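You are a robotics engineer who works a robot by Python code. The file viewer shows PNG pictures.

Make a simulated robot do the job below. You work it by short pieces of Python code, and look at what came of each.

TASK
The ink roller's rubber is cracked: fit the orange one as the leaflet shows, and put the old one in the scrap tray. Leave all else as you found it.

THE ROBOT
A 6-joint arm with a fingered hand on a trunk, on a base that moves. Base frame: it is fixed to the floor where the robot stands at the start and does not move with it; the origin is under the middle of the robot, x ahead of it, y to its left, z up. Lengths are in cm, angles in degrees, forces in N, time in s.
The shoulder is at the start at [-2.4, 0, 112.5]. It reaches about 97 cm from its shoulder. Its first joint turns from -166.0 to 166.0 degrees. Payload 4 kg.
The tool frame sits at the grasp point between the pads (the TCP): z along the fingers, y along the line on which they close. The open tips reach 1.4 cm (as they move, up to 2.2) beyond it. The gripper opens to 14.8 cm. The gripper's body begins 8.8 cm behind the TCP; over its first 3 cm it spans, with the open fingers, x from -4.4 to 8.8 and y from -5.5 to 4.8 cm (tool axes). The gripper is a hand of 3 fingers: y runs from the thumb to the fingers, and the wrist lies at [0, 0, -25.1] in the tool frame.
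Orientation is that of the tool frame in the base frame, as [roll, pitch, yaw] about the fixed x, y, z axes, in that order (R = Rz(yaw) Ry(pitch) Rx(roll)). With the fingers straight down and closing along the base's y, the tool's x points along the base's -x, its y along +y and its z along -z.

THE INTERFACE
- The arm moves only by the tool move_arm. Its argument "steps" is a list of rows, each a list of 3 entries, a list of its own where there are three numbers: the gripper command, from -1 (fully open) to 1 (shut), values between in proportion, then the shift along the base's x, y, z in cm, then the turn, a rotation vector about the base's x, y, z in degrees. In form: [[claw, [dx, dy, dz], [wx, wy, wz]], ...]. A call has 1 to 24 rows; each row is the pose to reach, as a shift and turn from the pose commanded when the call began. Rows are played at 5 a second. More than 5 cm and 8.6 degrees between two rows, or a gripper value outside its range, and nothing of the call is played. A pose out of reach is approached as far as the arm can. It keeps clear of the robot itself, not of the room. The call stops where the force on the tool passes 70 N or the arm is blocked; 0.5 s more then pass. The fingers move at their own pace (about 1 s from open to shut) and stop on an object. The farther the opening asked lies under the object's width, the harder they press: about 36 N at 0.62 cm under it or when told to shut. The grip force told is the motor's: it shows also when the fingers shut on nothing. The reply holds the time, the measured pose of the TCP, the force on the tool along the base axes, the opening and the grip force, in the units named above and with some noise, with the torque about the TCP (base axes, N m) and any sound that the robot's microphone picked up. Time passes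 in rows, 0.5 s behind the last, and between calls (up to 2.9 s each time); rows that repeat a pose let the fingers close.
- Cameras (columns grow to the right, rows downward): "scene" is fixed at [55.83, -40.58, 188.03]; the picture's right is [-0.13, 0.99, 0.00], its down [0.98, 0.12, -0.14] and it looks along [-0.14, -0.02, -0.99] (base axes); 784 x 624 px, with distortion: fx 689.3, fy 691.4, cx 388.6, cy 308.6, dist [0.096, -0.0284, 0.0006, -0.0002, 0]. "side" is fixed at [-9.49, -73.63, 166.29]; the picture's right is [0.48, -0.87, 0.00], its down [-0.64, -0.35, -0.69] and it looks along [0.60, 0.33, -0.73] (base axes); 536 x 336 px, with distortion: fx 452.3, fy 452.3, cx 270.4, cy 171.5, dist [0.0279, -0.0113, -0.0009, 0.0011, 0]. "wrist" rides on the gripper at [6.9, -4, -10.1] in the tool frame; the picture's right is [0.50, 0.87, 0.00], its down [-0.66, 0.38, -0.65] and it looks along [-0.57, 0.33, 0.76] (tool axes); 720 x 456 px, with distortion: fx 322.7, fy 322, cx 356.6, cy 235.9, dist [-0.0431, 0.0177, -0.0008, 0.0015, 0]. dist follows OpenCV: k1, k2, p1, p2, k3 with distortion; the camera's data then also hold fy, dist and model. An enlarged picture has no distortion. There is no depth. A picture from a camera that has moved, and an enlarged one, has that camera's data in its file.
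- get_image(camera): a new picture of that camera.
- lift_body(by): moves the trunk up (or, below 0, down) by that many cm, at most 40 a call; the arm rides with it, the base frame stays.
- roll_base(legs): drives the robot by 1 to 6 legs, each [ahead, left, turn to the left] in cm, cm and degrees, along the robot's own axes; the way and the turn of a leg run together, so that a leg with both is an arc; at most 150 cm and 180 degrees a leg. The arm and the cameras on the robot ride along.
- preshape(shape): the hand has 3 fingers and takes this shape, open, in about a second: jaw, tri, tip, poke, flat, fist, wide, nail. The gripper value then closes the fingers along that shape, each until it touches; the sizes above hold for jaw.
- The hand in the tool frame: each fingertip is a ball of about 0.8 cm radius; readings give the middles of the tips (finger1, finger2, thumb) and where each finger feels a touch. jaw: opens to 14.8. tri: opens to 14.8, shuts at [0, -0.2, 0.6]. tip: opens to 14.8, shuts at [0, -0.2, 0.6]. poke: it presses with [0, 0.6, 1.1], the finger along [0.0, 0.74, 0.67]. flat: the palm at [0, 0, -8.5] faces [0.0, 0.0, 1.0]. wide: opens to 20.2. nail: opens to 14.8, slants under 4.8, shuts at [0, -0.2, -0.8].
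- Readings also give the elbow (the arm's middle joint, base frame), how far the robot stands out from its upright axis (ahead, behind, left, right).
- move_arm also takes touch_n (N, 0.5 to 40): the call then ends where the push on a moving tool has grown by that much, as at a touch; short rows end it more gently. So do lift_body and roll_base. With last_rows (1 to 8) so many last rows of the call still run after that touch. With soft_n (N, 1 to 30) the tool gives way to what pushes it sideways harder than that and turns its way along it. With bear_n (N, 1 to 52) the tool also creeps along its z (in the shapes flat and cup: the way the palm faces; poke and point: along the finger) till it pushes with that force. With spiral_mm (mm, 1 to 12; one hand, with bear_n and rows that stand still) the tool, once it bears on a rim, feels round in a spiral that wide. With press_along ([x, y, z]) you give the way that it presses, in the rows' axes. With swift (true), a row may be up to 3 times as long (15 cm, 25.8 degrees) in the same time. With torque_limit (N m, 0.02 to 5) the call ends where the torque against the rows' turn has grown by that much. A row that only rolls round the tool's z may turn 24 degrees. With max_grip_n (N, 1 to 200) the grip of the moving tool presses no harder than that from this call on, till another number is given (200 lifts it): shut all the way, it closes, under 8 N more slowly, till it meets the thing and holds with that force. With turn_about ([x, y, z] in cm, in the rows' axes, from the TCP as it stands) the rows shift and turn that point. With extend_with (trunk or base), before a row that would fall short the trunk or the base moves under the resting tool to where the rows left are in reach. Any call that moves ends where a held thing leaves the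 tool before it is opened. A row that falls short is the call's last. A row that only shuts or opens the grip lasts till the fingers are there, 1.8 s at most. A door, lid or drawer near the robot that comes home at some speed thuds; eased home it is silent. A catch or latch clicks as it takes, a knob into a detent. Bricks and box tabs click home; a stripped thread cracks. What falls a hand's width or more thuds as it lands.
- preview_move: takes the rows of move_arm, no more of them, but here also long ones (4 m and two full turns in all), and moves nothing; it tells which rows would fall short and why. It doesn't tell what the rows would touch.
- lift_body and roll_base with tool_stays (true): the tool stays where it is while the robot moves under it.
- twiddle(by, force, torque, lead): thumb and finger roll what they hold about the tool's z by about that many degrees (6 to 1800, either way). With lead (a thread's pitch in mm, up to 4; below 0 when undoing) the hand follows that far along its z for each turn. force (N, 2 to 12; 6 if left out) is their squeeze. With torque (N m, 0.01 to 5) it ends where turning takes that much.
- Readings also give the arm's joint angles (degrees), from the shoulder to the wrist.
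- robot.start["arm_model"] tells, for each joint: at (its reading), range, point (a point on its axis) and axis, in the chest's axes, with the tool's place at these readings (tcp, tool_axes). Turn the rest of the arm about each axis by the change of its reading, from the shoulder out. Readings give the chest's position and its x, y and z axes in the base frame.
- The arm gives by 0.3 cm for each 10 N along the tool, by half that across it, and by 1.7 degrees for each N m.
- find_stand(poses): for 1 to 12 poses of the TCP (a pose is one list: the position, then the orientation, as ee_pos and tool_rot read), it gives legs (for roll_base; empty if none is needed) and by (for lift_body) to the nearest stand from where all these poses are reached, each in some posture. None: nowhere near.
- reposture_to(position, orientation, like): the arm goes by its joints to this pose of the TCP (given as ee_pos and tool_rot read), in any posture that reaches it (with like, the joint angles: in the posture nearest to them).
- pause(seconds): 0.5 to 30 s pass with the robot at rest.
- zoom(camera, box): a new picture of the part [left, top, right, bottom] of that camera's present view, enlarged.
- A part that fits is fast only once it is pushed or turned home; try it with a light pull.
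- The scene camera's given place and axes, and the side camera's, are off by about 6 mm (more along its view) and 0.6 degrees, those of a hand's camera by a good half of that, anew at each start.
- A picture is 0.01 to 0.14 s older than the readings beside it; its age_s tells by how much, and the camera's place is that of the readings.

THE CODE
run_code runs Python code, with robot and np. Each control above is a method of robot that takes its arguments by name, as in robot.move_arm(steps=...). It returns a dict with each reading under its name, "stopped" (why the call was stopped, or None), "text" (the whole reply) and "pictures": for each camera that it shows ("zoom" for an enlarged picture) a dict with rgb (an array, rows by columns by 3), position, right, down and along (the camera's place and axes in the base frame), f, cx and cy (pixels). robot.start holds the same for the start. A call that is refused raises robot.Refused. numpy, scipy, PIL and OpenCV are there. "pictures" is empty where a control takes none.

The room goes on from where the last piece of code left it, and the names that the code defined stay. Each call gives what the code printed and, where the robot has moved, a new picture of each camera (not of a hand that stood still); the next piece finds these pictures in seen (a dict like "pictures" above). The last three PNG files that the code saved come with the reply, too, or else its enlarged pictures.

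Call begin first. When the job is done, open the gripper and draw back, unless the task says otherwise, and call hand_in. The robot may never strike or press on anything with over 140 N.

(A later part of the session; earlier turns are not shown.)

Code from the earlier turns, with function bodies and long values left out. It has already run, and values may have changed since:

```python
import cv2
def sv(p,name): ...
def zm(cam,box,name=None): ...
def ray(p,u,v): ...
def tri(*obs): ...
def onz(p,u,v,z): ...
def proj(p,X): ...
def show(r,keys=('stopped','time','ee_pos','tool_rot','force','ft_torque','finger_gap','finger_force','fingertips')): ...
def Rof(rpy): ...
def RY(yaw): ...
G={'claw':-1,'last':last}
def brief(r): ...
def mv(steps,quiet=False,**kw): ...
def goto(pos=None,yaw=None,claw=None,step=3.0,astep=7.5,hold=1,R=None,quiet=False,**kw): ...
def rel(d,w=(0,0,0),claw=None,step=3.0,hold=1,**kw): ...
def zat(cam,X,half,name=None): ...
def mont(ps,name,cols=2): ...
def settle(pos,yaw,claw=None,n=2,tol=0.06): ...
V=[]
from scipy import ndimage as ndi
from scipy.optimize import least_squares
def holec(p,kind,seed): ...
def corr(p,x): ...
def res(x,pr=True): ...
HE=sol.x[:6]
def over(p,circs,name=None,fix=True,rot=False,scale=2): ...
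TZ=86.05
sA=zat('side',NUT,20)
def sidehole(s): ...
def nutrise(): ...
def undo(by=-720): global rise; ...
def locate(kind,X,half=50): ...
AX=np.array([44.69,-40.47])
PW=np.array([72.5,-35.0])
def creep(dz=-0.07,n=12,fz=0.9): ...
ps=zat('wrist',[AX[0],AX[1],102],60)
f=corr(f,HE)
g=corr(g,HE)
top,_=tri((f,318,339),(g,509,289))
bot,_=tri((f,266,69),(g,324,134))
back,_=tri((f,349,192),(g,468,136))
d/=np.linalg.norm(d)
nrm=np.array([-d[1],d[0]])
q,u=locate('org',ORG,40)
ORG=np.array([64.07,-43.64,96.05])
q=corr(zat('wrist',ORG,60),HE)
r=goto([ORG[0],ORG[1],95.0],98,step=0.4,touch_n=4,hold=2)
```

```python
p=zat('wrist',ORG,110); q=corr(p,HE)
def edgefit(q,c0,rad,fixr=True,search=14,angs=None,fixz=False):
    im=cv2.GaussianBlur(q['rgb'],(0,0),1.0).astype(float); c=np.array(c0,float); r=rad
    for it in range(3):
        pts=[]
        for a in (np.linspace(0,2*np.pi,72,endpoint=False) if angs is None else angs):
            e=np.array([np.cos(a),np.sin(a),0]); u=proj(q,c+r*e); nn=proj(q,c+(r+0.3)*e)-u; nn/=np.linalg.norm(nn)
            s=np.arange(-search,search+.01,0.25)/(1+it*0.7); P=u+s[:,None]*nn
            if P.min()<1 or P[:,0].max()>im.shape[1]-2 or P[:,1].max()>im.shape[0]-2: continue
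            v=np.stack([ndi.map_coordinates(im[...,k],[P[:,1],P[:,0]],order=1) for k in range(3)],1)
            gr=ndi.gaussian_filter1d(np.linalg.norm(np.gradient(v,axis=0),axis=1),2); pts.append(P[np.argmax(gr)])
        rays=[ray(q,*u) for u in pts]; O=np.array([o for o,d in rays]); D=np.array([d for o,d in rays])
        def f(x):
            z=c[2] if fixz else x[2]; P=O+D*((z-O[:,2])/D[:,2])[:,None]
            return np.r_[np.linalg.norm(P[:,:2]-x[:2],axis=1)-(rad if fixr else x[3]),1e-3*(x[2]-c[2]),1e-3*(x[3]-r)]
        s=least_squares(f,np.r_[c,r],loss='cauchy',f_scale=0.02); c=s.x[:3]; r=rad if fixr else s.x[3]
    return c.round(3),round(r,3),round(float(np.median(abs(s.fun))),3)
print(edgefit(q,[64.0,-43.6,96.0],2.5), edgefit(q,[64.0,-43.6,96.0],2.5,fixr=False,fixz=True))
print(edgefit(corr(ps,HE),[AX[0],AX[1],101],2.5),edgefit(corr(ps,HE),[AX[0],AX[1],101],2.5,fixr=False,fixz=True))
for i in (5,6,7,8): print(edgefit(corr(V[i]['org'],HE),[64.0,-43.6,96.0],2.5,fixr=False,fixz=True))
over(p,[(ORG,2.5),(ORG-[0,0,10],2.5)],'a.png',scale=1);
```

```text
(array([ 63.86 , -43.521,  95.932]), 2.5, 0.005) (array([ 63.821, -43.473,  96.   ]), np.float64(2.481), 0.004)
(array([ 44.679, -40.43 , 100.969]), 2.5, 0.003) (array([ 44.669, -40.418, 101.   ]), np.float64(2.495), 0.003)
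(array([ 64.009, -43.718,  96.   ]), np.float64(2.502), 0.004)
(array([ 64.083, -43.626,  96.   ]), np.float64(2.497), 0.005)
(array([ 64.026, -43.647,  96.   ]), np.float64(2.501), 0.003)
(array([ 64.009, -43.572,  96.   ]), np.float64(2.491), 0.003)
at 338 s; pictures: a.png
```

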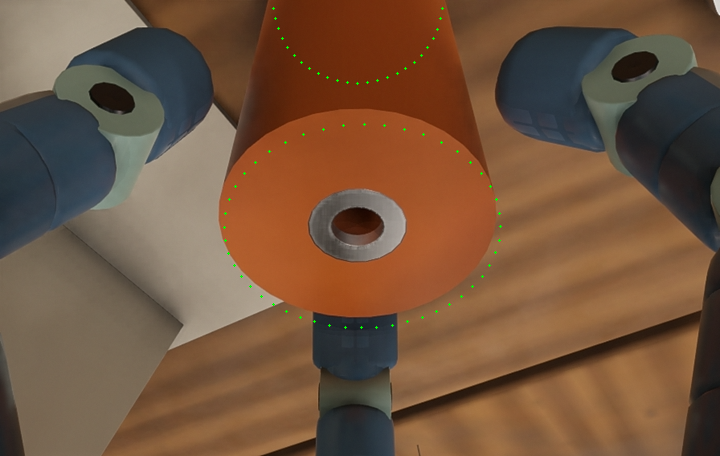

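```python
r=rel([-0.17,0.12,0],hold=3)
q=corr(zat('wrist',ORG,110),HE); c,_,e=edgefit(q,[63.9,-43.55,95.95],2.5); print(c-np.array(r['ee_pos']),e)
r=mv([[1,[0,0,0],[0,0,0]]]*2,max_grip_n=5)
r=mv([[1,[0,0,0],[0,0,0]]]*5,max_grip_n=14)
GZ=r['ee_pos'][2]-TZ
r=rel([0,0,2],step=0.4,touch_n=10)
r=rel([0.4,3,3],step=0.8,touch_n=8)
```

```text
t 338.8 stop None pos [63.82, -43.47, 94.9] rot [-180.0, 0.0, 97.7] F [-0.2, 0.2, -0.2] T [0.01, 0.03, 0.0] gap 6.22 gf 0.0
    mean force: [0.0, -0.1, 0.15]
    fingertips: [[3.48, 2.04, 0.65], [-3.43, 2.03, 0.6], [-0.02, -3.88, 0.63]]
    joints allow a turn about the tool's z of: [210.0, -130.0]
[0.182 0.011 1.189] 0.004
t 340.2 stop None pos [63.82, -43.51, 94.87] rot [-180.0, 0.0, 97.6] F [-0.7, -0.9, -0.1] T [-0.04, 0.01, -0.03] gap 4.33 gf 5.0
    mean force: [-0.19, -0.2, -0.05]
    fingertips: [[2.46, 1.51, 0.45], [-2.71, 1.6, 0.67], [-0.02, -2.71, 0.58]]
    touch: [[2.03, 1.12, 0.59], [-2.15, 1.37, 0.63], [0.12, -2.28, 0.59]]
    joints allow a turn about the tool's z of: [210.0, -130.0]
t 341.3 stop None pos [63.83, -43.49, 94.85] rot [-180.0, 0.0, 97.7] F [-0.9, -0.4, 0.7] T [-0.03, -0.04, 0.01] gap 4.17 gf 14.0
    mean force: [-0.52, -0.54, -0.08]
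    fingertips: [[2.46, 1.51, 0.45], [-2.57, 1.49, 0.62], [-0.02, -2.7, 0.57]]
    touch: [[2.19, 1.2, 0.56], [-1.99, 1.46, 0.66], [0.11, -2.23, 0.63]]
    joints allow a turn about the tool's z of: [210.0, -130.0]
t 342.8 stop None pos [63.85, -43.78, 96.92] rot [-180.0, -0.1, 97.7] F [-0.2, -0.8, -2.5] T [0.0, -0.02, 0.03] gap 4.16 gf 14.5
    fingertips: [[2.46, 1.51, 0.45], [-2.57, 1.49, 0.62], [-0.02, -2.7, 0.57]]
    touch: [[2.2, 1.18, 0.49], [-1.99, 1.49, 0.59], [0.05, -2.16, 0.63]]
    joints allow a turn about the tool's z of: [210.0, -130.0]
t 345.1 stop None pos [64.29, -40.62, 99.79] rot [-180.0, 0.0, 97.7] F [0.7, -0.2, -2.5] T [-0.01, 0.03, -0.01] gap 4.09 gf 14.0
    fingertips: [[2.46, 1.51, 0.45], [-2.45, 1.62, 0.56], [-0.02, -2.7, 0.57]]
    touch: [[2.16, 1.32, 0.53], [-1.97, 1.49, 0.65], [0.12, -2.22, 0.57]]
    joints allow a turn about the tool's z of: [210.0, -130.0]
at 345 s; pictures: scene, wrist, side, 336_zoom.png
```

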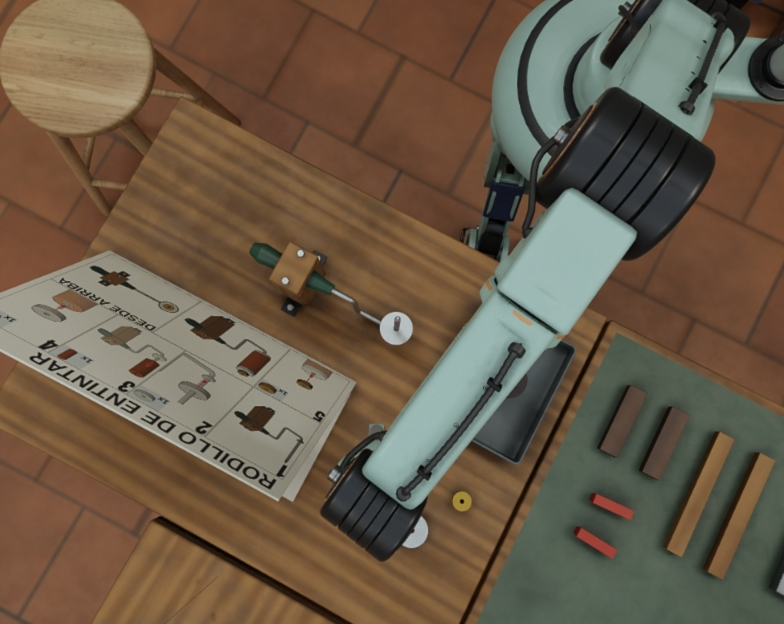

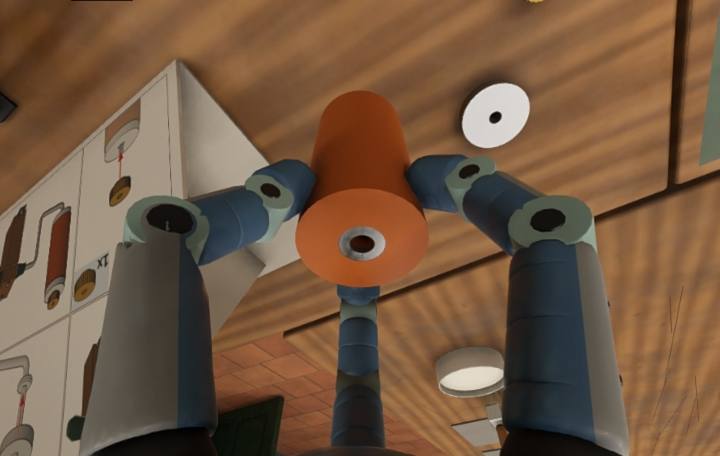

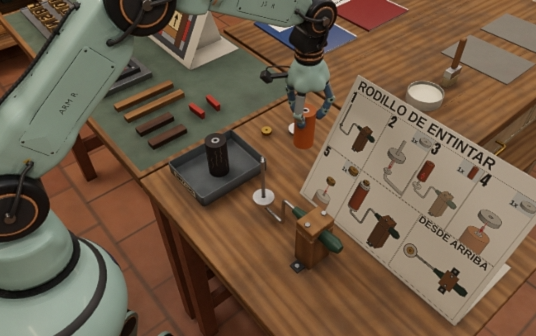

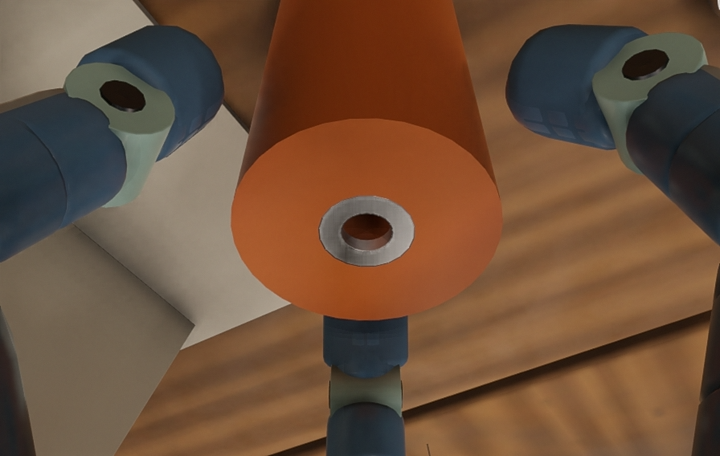

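```python
goto([60,-39,113.5],98,step=1.5,quiet=True)
goto([AX[0],AX[1],113.5],98,step=1.5,quiet=True,hold=2)
brief(settle(np.array([AX[0],AX[1],113.0]),98,n=2,tol=0.1))
pw_=zat('wrist',[AX[0],AX[1],100],62); sd=zat('side',[AX[0],AX[1]-0.9,104],30)
pt=zat('wrist',np.array(G['last']['ee_pos'])+[0,0,1.2],110)
mont([pw_,sd,pt],'a.png')
```

```text
t 351.6 stop None pos [44.55, -40.4, 112.98] rot [-180.0, 0.1, 98.1] F [-0.5, -0.4, -2.7] T [0.0, 0.01, -0.02] gap 4.07 gf 13.9
    mean force: [0.16, -0.03, -2.19]
    fingertips: [[2.46, 1.51, 0.45], [-2.46, 1.47, 0.62], [-0.02, -2.7, 0.57]]
    touch: [[2.21, 1.16, 0.5], [-2.05, 1.37, 0.6], [0.1, -2.18, 0.58]]
    joints allow a turn about the tool's z of: [220.0, -120.0]
at 352 s; pictures: scene, wrist, side, a.png
```

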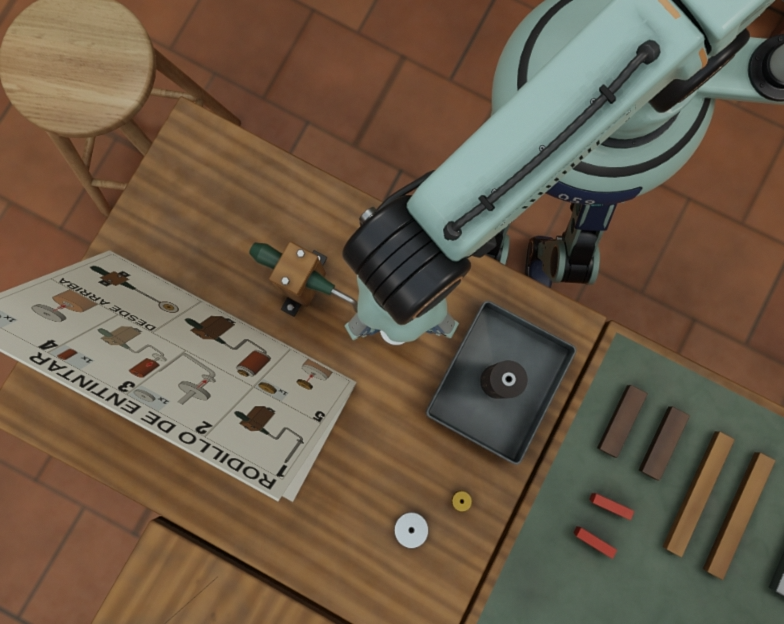

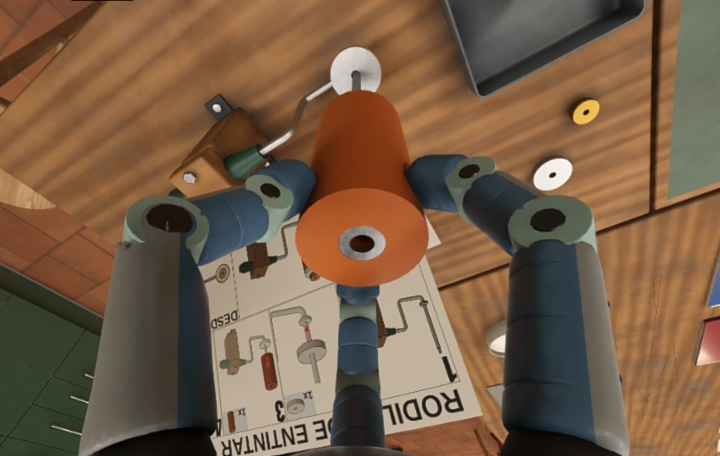

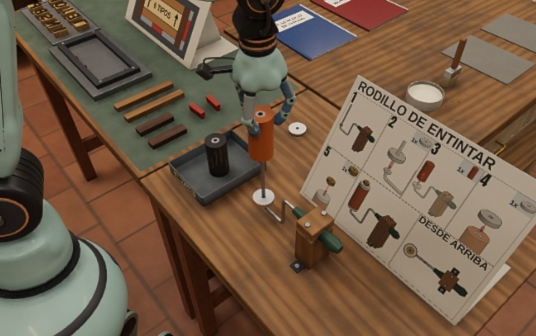

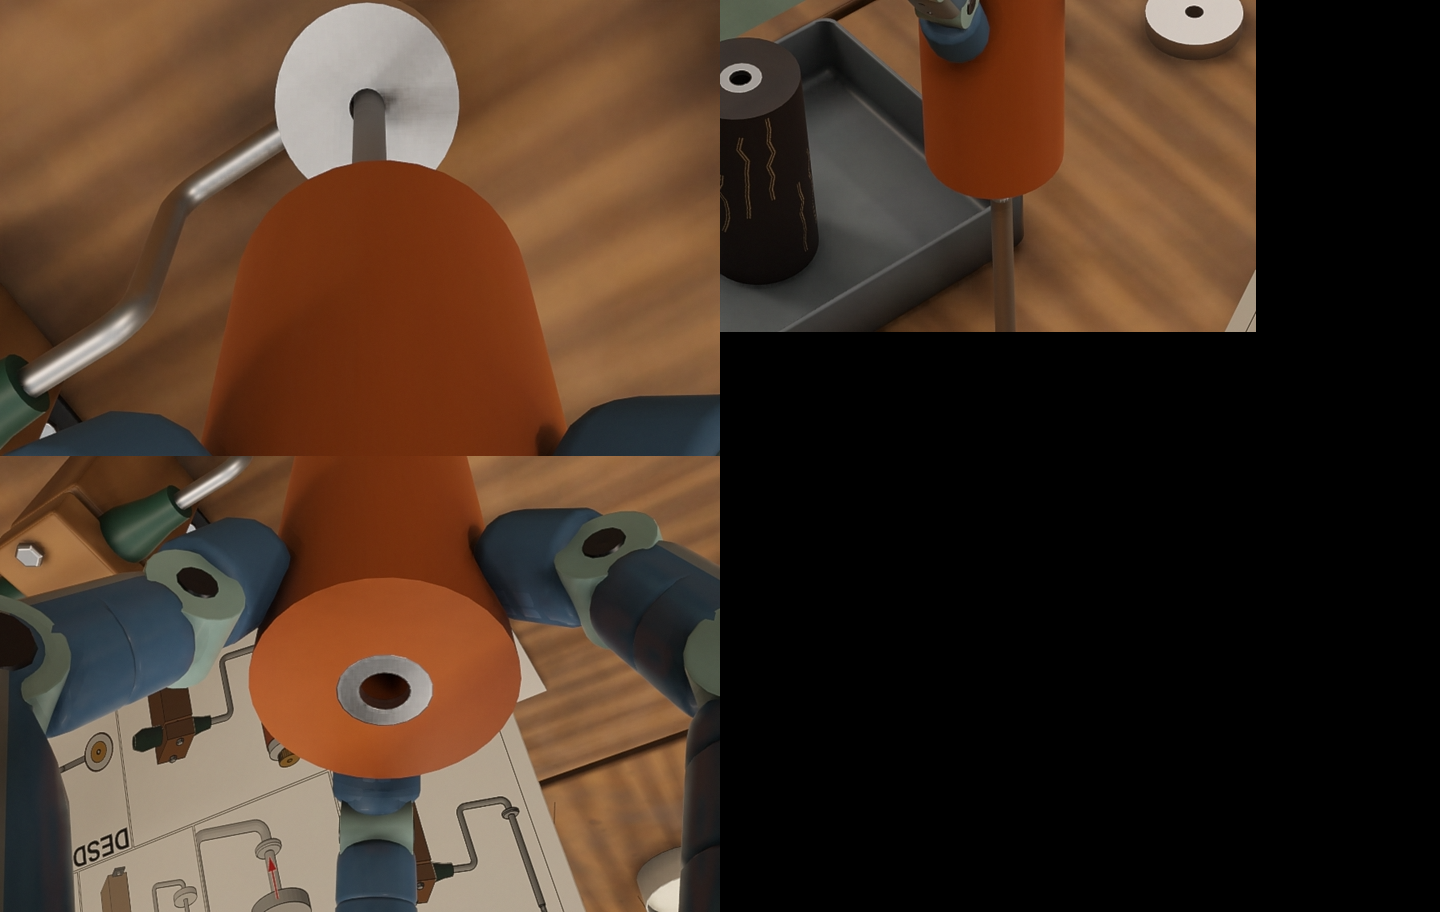

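```python
o,d=ray(sA,318.9,165.5); N0=np.array([AX[0],AX[1],103.4]); SOFF=(N0-o)-d*((N0-o)@d); print(SOFF)
def cs(p):
    q=dict(p); q['position']=p['position']+SOFF; return q
def silmid(p,row,c0,c1):
    im=cv2.GaussianBlur(p['rgb'],(0,0),1).astype(float)[row-3:row+4].mean(0); g=np.linalg.norm(np.gradient(im,axis=0),axis=1)
    out=[]
    for c in (c0,c1):
        k=c-7+np.argmax(g[c-7:c+8]); w=g[k-2:k+3]; out.append((w*np.arange(k-2,k+3)).sum()/w.sum())
    return out
def rollerpose(show=True):
    ee=np.array(G['last']['ee_pos'])
    a=corr(zat('wrist',ee+[0,0,1.2],110),HE); tp=edgefit(a,ee+[0.12,0.12,1.2],2.5,search=16)
    b=corr(zat('wrist',ee-[0,0,12],70),HE); cd=np.arctan2(*(b['position']-ee)[1::-1])
    bt=edgefit(b,[tp[0][0],tp[0][1],tp[0][2]-10],2.5,angs=cd+np.radians(np.linspace(-65,65,40)),fixz=True,search=18)
    s=cs(zat('side',[AX[0],AX[1]-0.9,tp[0][2]-9],30)); cd2=np.arctan2(*(s['position']-ee)[1::-1])
    bs=edgefit(s,[bt[0][0],bt[0][1],tp[0][2]-10],2.5,angs=cd2+np.radians(np.linspace(-80,80,40)),fixz=True,search=10)
    lw=edgefit(b,[AX[0],AX[1],91.0],2.35,angs=cd+np.radians(np.r_[np.linspace(-120,-60,15),np.linspace(60,120,15),np.linspace(-60,60,15)]),fixz=True,search=8)
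    print('ee',ee,'top',tp,'bot wrist',bt,'bot side',bs,'lower washer',lw)
    if show: mont([over(b,[(bt[0],2.5),(lw[0],2.35),([AX[0],AX[1],95],0.4)],fix=False,scale=1),over(s,[(bs[0],2.5),([AX[0],AX[1],100],0.4)],fix=False,scale=1)],'a.png')
    return tp[0],bt[0],bs[0],lw[0]
tp,bt,bs,lw=rollerpose()
```

```text
[-0.62682485  0.89455268 -0.08743492]
ee [ 44.55 -40.4  112.98] top (array([ 44.833, -40.15 , 114.075]), 2.5, 0.005) bot wrist (array([ 44.825, -40.098, 104.075]), 2.5, 0.004) bot side (array([ 44.766, -40.201, 104.075]), 2.5, 0.011) lower washer (array([ 44.764, -40.391,  91.   ]), 2.35, 0.003)
at 352 s; pictures: a.png
```

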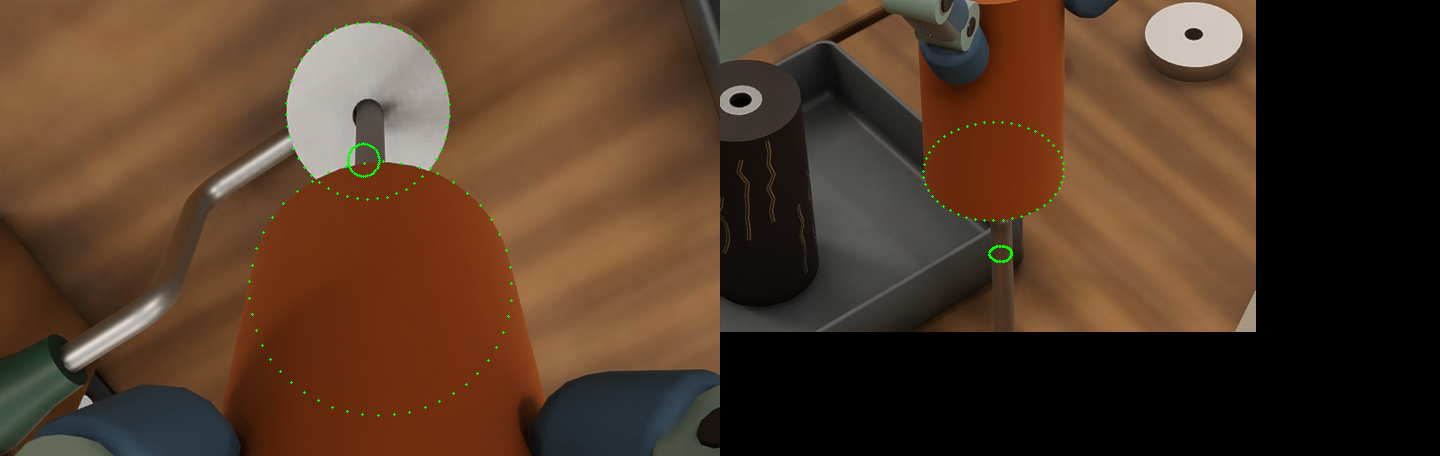

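```python
r=rel([-0.06,-0.26,-0.6],hold=3)
tp,bt,bs,lw=rollerpose()
print(bs[:2]-AX, bt[:2]-lw[:2])
```

```text
t 352.5 stop None pos [44.55, -40.61, 112.46] rot [-180.0, 0.1, 98.1] F [-1.0, -0.3, -2.3] T [-0.03, 0.02, -0.02] gap 4.07 gf 13.2
    mean force: [-0.18, -0.31, -2.59]
    fingertips: [[2.46, 1.51, 0.45], [-2.46, 1.47, 0.62], [-0.02, -2.7, 0.57]]
    touch: [[2.19, 1.22, 0.49], [-2.03, 1.42, 0.6], [0.02, -2.14, 0.61]]
    joints allow a turn about the tool's z of: [220.0, -120.0]
ee [ 44.55 -40.61 112.46] top (array([ 44.721, -40.469, 113.481]), 2.5, 0.005) bot wrist (array([ 44.705, -40.417, 103.481]), 2.5, 0.002) bot side (array([ 44.734, -40.461, 103.481]), 2.5, 0.012) lower washer (array([ 44.692, -40.428,  91.   ]), 2.35, 0.003)
[0.044 0.009] [0.013 0.011]
at 353 s; pictures: scene, wrist, side, a.png
```

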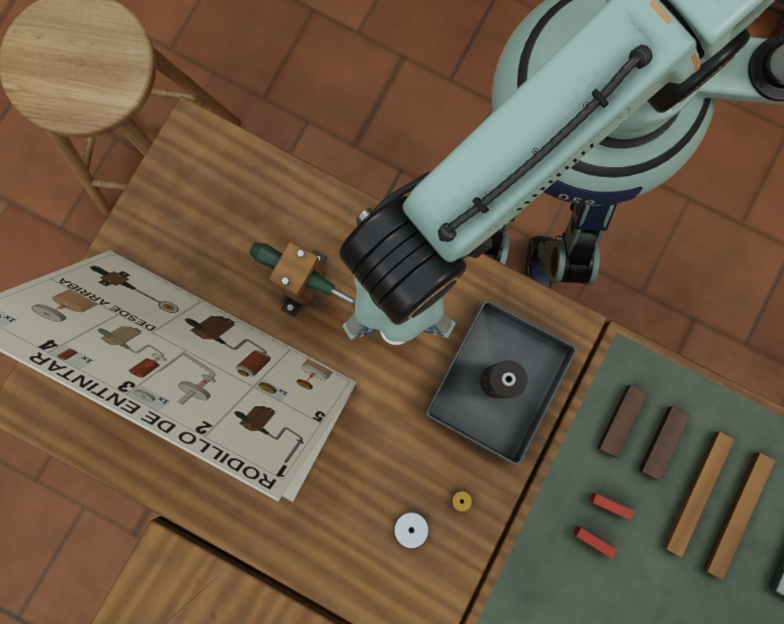

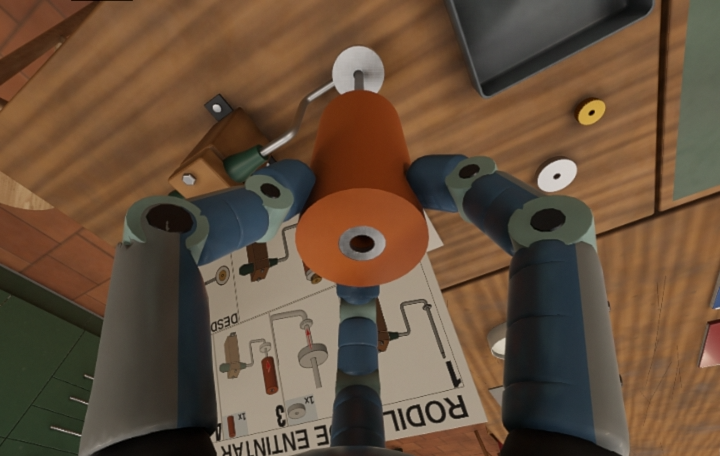

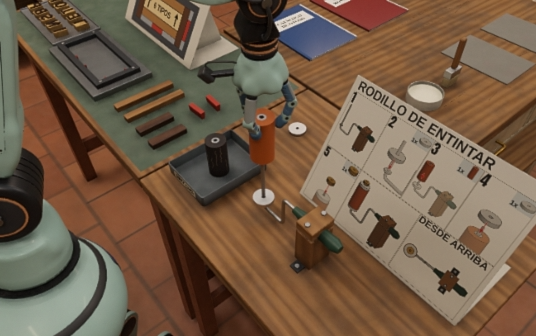

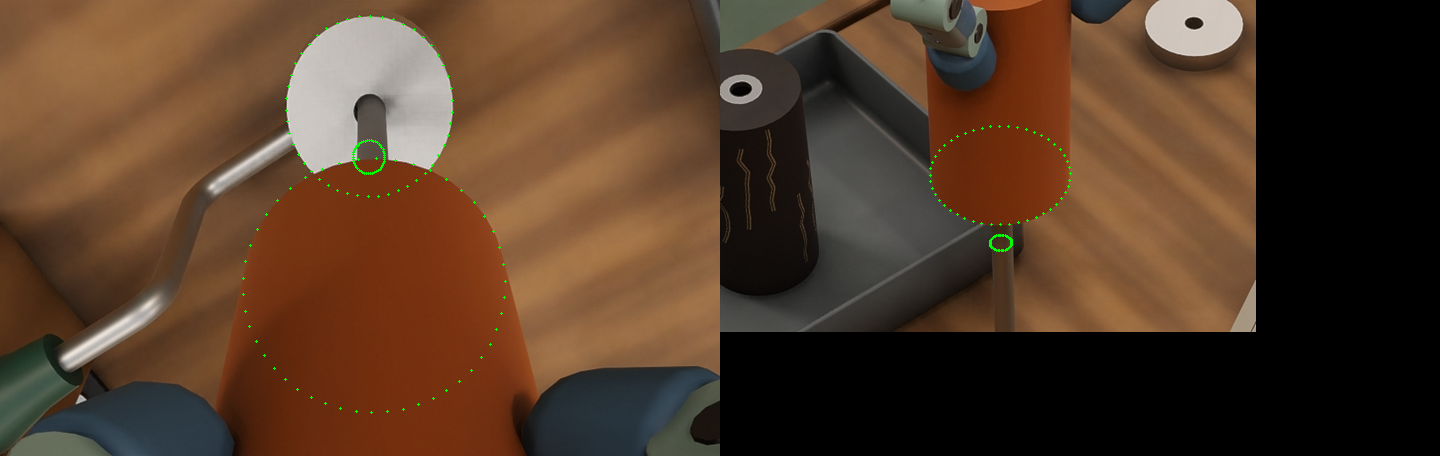

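```python
r=mv([[1,[0,0,-0.15*(i+1)],[0,0,0]] for i in range(20)]+[[1,[0,0,-3],[0,0,0]]]*2,touch_n=5)
if not r['stopped']:
    r=rel([0,0,-4.5],step=0.3,touch_n=6,hold=2)
if not r['stopped']:
    r=rel([0,0,-4.3],step=0.3,touch_n=6,hold=2)
X=np.array(r['ee_pos'])
mont([zat('wrist',X,110),zat('side',[AX[0],AX[1]-0.9,96],45)],'a.png')
```

```text
t 357.1 stop None pos [44.58, -40.78, 109.55] rot [-180.0, 0.1, 98.2] F [0.0, 0.1, -2.2] T [0.0, 0.04, 0.02] gap 4.08 gf 13.5
    mean force: [0.3, -0.19, -2.4]
    fingertips: [[2.46, 1.51, 0.45], [-2.44, 1.69, 0.58], [-0.02, -2.7, 0.57]]
    touch: [[2.22, 1.34, 0.56], [-1.97, 1.54, 0.58], [0.13, -2.24, 0.59]]
    joints allow a turn about the tool's z of: [220.0, -120.0]
t 360.8 stop None pos [44.53, -40.75, 105.0] rot [-180.0, 0.1, 98.2] F [0.2, -0.1, -2.0] T [0.03, -0.02, -0.04] gap 4.08 gf 13.9
    mean force: [-0.05, -0.23, -2.36]
    fingertips: [[2.46, 1.51, 0.45], [-2.56, 1.5, 0.64], [-0.02, -2.7, 0.57]]
    touch: [[2.23, 1.29, 0.47], [-1.95, 1.48, 0.66], [0.08, -2.22, 0.62]]
    joints allow a turn about the tool's z of: [220.0, -120.0]
t 364.4 stop None pos [44.52, -40.68, 100.8] rot [-180.0, 0.1, 98.2] F [0.8, 0.2, -2.5] T [0.01, 0.0, 0.01] gap 4.14 gf 14.6
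    mean force: [0.17, -0.39, -2.74]
    fingertips: [[2.46, 1.51, 0.45], [-2.56, 1.5, 0.64], [-0.02, -2.7, 0.57]]
    touch: [[2.3, 1.2, 0.44], [-2.01, 1.39, 0.61], [0.06, -2.2, 0.63]]
    joints allow a turn about the tool's z of: [220.0, -120.0]
at 364 s; pictures: scene, wrist, side, a.png
```

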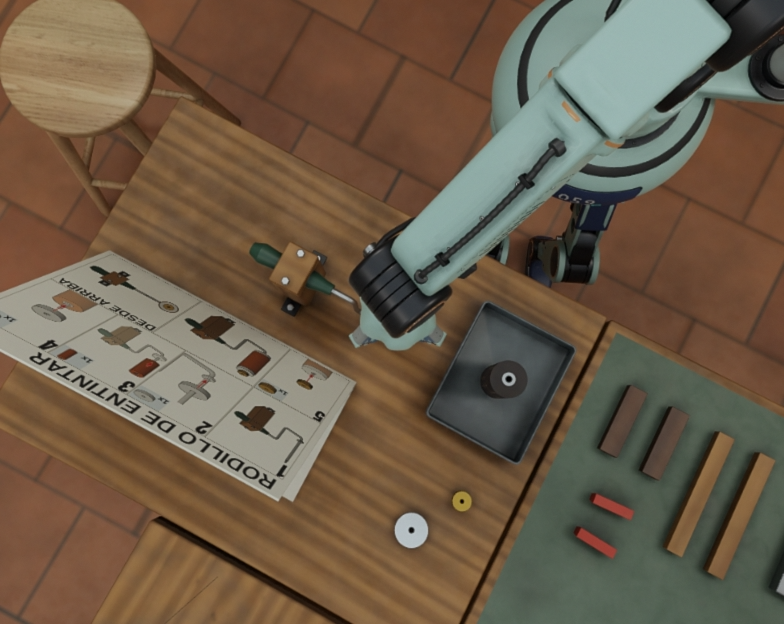

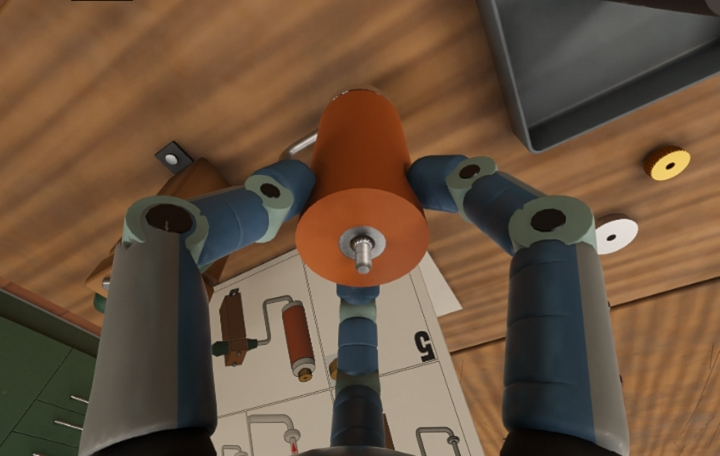

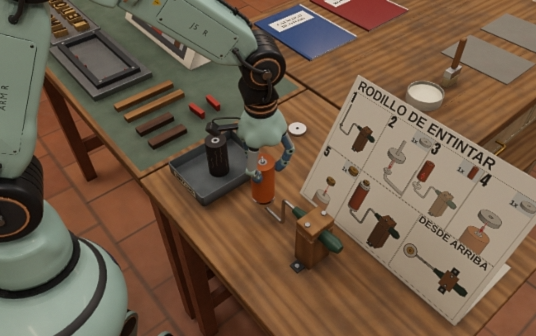

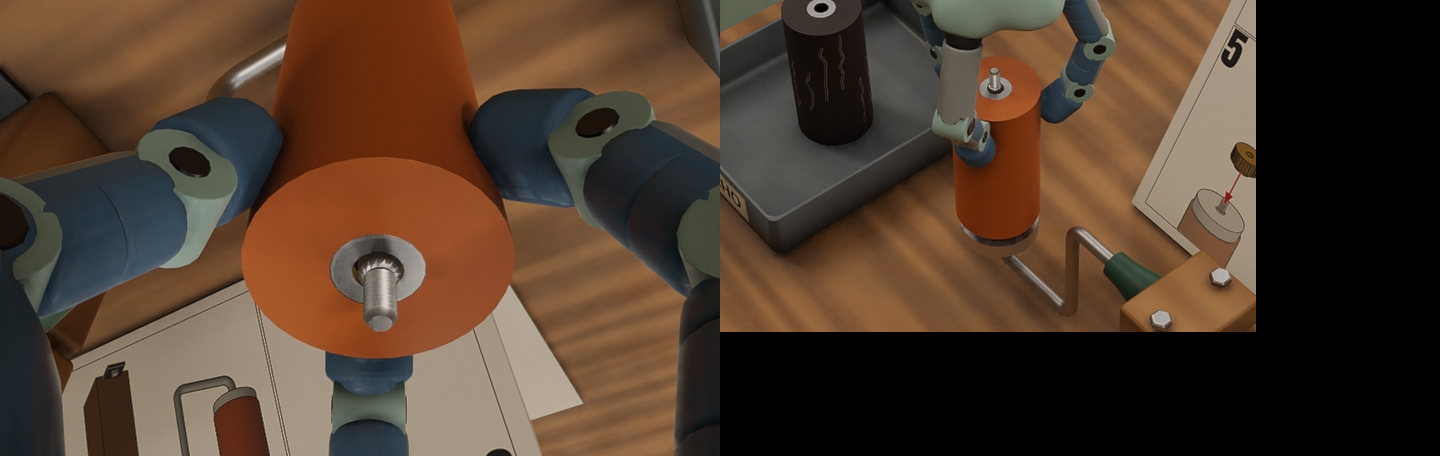

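```python
rel([0,0,-0.55],step=0.15,touch_n=5,hold=2)
r=creep(dz=-0.08,fz=-0.5,n=12)
if r['mean force'][2]>-0.5:
    r=mv([[0.42,[0,0,0],[0,0,0]]]*2+[[0.33,[0,0,0],[0,0,0]]]*2+[[0.1,[0,0,0],[0,0,0]]]*3)
    r=rel([0,0,7],step=1,hold=3)
    p=zat('wrist',[AX[0],AX[1],102],60); print(edgefit(corr(p,HE),[AX[0],AX[1],101],2.5))
    mont([over(p,[((AX[0],AX[1],103.1),0.2),((AX[0],AX[1],101),2.5)],scale=1),zat('side',[AX[0],AX[1]-0.9,96],45)],'a.png')
```

```text
t 365.8 stop None pos [44.51, -40.65, 100.04] rot [-180.0, 0.1, 98.2] F [0.2, -0.4, -2.1] T [-0.02, 0.01, -0.01] gap 4.14 gf 13.8
    mean force: [-0.07, 0.53, -2.17]
    fingertips: [[2.46, 1.51, 0.45], [-2.56, 1.5, 0.64], [-0.02, -2.7, 0.57]]
    touch: [[2.18, 1.16, 0.46], [-2.02, 1.43, 0.58], [0.09, -2.19, 0.6]]
    joints allow a turn about the tool's z of: [220.0, -120.0]
[44.51, -40.65, 100.05] [0.11, -0.06, -2.53]
[44.51, -40.6, 99.99] [0.4, -1.26, -1.4]
[44.56, -40.61, 100.01] [0.14, 0.0, -2.14]
[44.57, -40.59, 99.93] [0.19, 0.14, -2.14]
[44.56, -40.7, 99.91] [-0.14, 0.0, -1.93]
[44.56, -40.69, 99.88] [-0.09, 0.53, 1.73]
t 373.8 stop None pos [44.55, -40.69, 99.91] rot [-180.0, 0.1, 98.2] F [-0.7, -0.1, 0.1] T [0.02, -0.02, -0.03] gap 6.52 gf 0.1
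    mean force: [0.04, 0.1, -0.1]
    fingertips: [[3.59, 2.11, 0.61], [-3.5, 2.13, 0.66], [0.04, -4.16, 0.63]]
    joints allow a turn about the tool's z of: [220.0, -120.0]
t 375.9 stop None pos [44.49, -40.76, 106.71] rot [-180.0, 0.1, 98.1] F [-0.1, 0.2, -0.1] T [0.01, -0.05, 0.0] gap 6.52 gf 0.1
    mean force: [-0.1, -0.05, 0.11]
    fingertips: [[3.59, 2.11, 0.61], [-3.5, 2.13, 0.66], [0.04, -4.16, 0.63]]
    joints allow a turn about the tool's z of: [220.0, -120.0]
(array([ 44.656, -40.389, 100.967]), 2.5, 0.003)
at 376 s; pictures: scene, wrist, side, a.png
```

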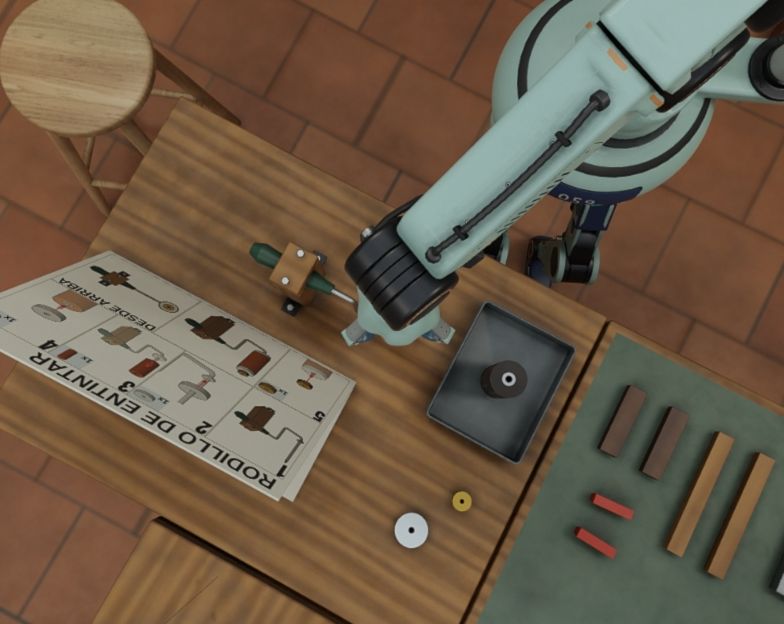

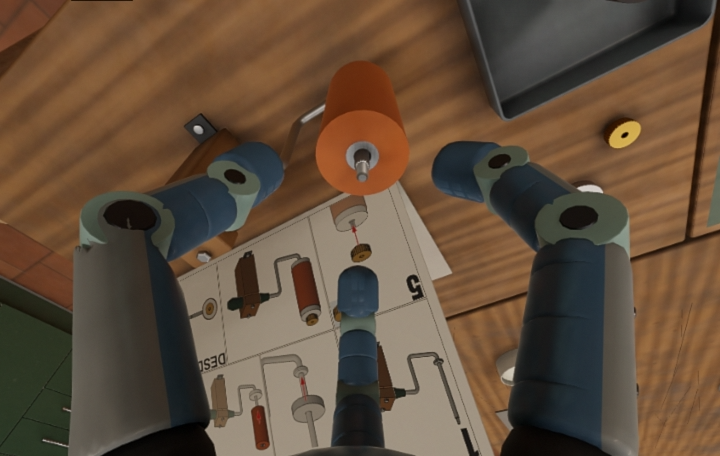

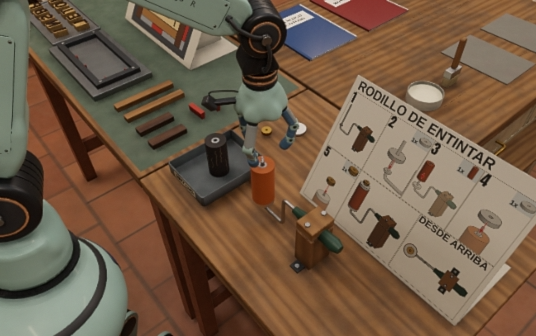

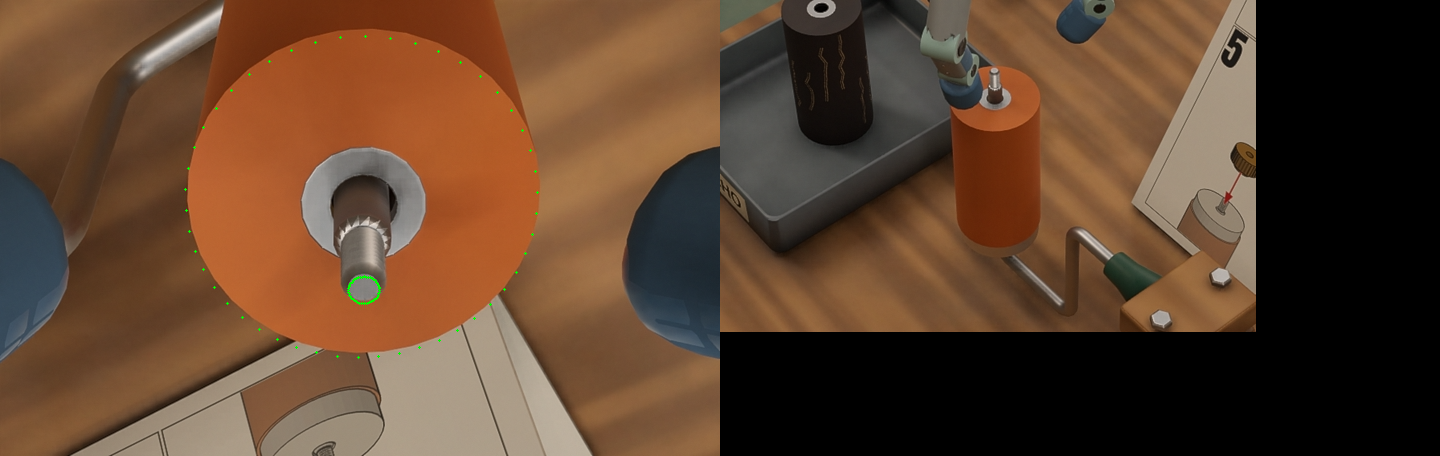

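```python
goto([58,-36,108],100,claw=0.22,quiet=True)
goto([PW[0],PW[1],102],100,quiet=True)
goto([PW[0],PW[1],89.5],100,quiet=True,hold=3)
def washer_off(z=87.0,seed=None,half=90):
    ee=np.array(G['last']['ee_pos']); s=np.array([ee[0],ee[1],z]) if seed is None else np.array(seed)
    p=zat('wrist',s,half); q=corr(p,HE); c,_,e=edgefit(q,s,2.35,search=20); print('washer',c,e,'off',(c-ee).round(2))
    return c,ee,over(q,[(c,2.35)],fix=False,scale=1)
c,ee,i1=washer_off(seed=[72.55,-34.85,87.0])
rel([c[0]-ee[0],c[1]-ee[1],87.85-ee[2]],step=0.4,hold=3)
c,ee,i2=washer_off(seed=c)
mont([i1,i2],'a.png')
```

```text
washer [ 72.464 -34.943  86.953] 0.002 off [-0.28 -0.15 -2.6 ]
t 382.6 stop None pos [72.21, -34.66, 87.87] rot [-179.9, -0.2, 100.1] F [-0.6, -0.4, 0.6] T [0.01, 0.0, 0.02] gap 5.83 gf 0.0
    mean force: [-0.01, 0.13, -0.04]
    fingertips: [[3.21, 1.84, 0.64], [-3.14, 1.81, 0.47], [-0.01, -3.75, 0.64]]
    joints allow a turn about the tool's z of: [200.0, -140.0]
washer [ 72.401 -34.853  86.959] 0.003 off [ 0.19 -0.19 -0.91]
at 383 s; pictures: scene, wrist, side, a.png
```

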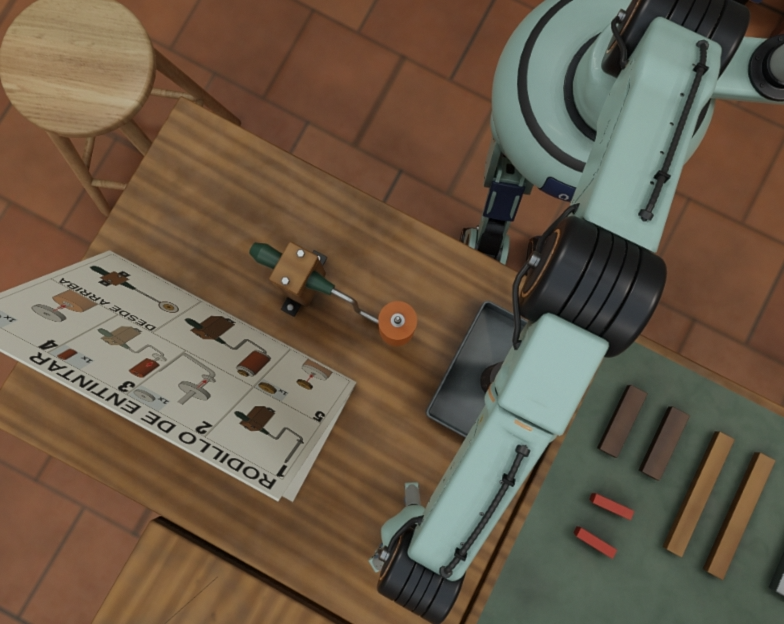

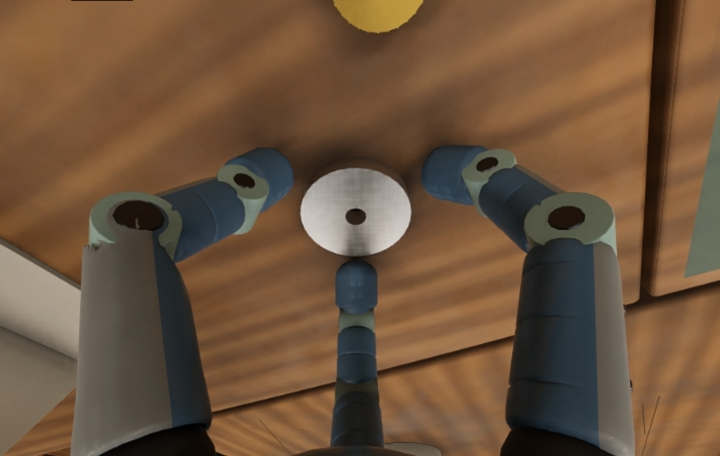

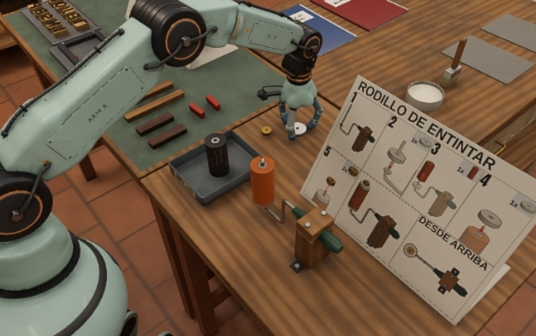

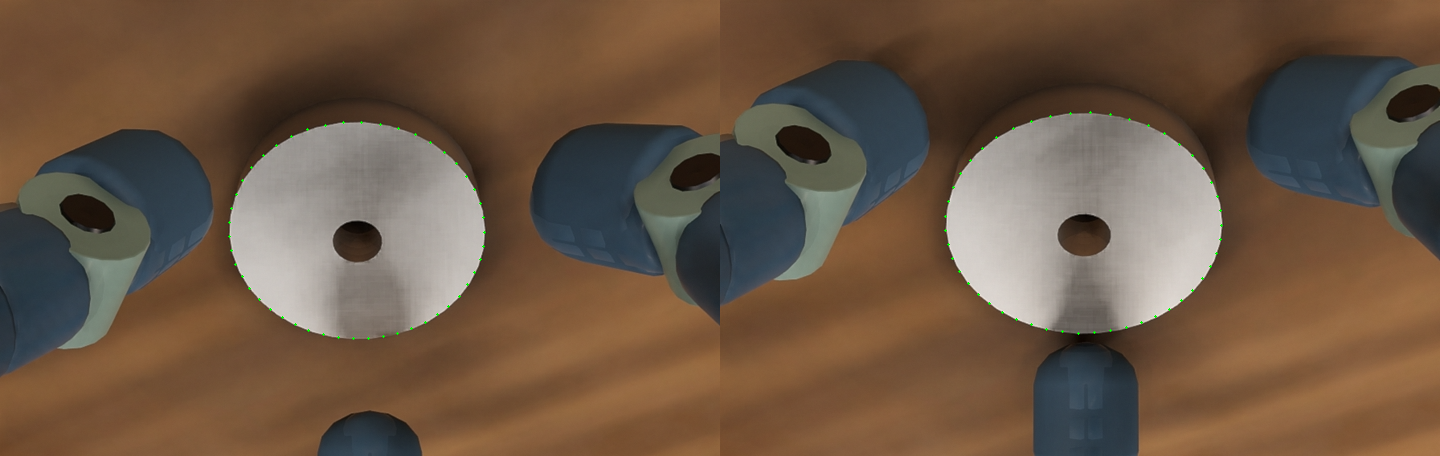

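```python
rel([0.12,-0.15,-0.15],hold=3)
c,ee,i1=washer_off(seed=c)
r=creep(dz=-0.06,fz=1.0,n=8)
c,ee,i1=washer_off(seed=c)
r=mv([[1,[0,0,0],[0,0,0]]]*5,max_grip_n=6)
c,ee,i2=washer_off(seed=c)
r=rel([0,0,1.5],step=0.25,hold=3)
c,ee,i3=washer_off(seed=c+[0,0,1.45])
mont([i1,i2,i3,zat('side',ee+[0,-0.9,0],20)],'a.png')
```

```text
t 383.5 stop None pos [72.6, -34.98, 87.74] rot [-179.9, -0.2, 100.1] F [0.3, 1.0, 0.0] T [-0.04, -0.01, -0.01] gap 5.83 gf 0.1
    mean force: [0.08, 0.08, -0.13]
    fingertips: [[3.21, 1.84, 0.64], [-3.14, 1.81, 0.47], [-0.01, -3.75, 0.64]]
    joints allow a turn about the tool's z of: [200.0, -140.0]
washer [ 72.491 -34.764  86.981] 0.003 off [-0.11  0.22 -0.76]
[72.41, -34.92, 87.69] [0.12, 0.17, -0.27]
[72.41, -34.92, 87.69] [-0.06, -0.1, -0.03]
[72.55, -34.93, 87.47] [-0.25, 0.22, -0.02]
[72.44, -34.97, 87.46] [0.2, 0.67, 1.63]
washer [ 72.573 -34.884  86.864] 0.002 off [ 0.13  0.09 -0.6 ]
t 389.1 stop None pos [72.49, -35.02, 87.43] rot [179.9, 0.0, 100.1] F [0.8, -0.1, 2.2] T [-0.06, -0.07, 0.0] gap 4.16 gf 5.8
    mean force: [0.55, -0.36, 2.61]
    fingertips: [[2.36, 1.39, 0.53], [-2.46, 1.37, 0.61], [-0.04, -2.64, 0.49]]
    touch: [[1.92, 1.27, 0.6], [-2.22, 1.2, 0.88], [-0.13, -2.14, 0.49]]
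    joints allow a turn about the tool's z of: [200.0, -140.0]
washer [ 72.719 -35.054  86.985] 0.005 off [ 0.23 -0.03 -0.45]
t 391.0 stop None pos [72.42, -34.96, 88.77] rot [180.0, -0.1, 100.1] F [0.2, 0.1, -1.0] T [0.03, 0.01, -0.02] gap 4.16 gf 5.9
    mean force: [-0.25, 0.25, -0.51]
    fingertips: [[2.36, 1.39, 0.53], [-2.46, 1.37, 0.61], [-0.04, -2.64, 0.49]]
    touch: [[1.73, 1.31, 0.55], [-2.04, 1.1, 0.65], [-0.1, -2.1, 0.51]]
    joints allow a turn about the tool's z of: [200.0, -140.0]
washer [ 72.595 -34.846  88.39 ] 0.005 off [ 0.17  0.11 -0.38]
at 391 s; pictures: scene, wrist, side, a.png
```

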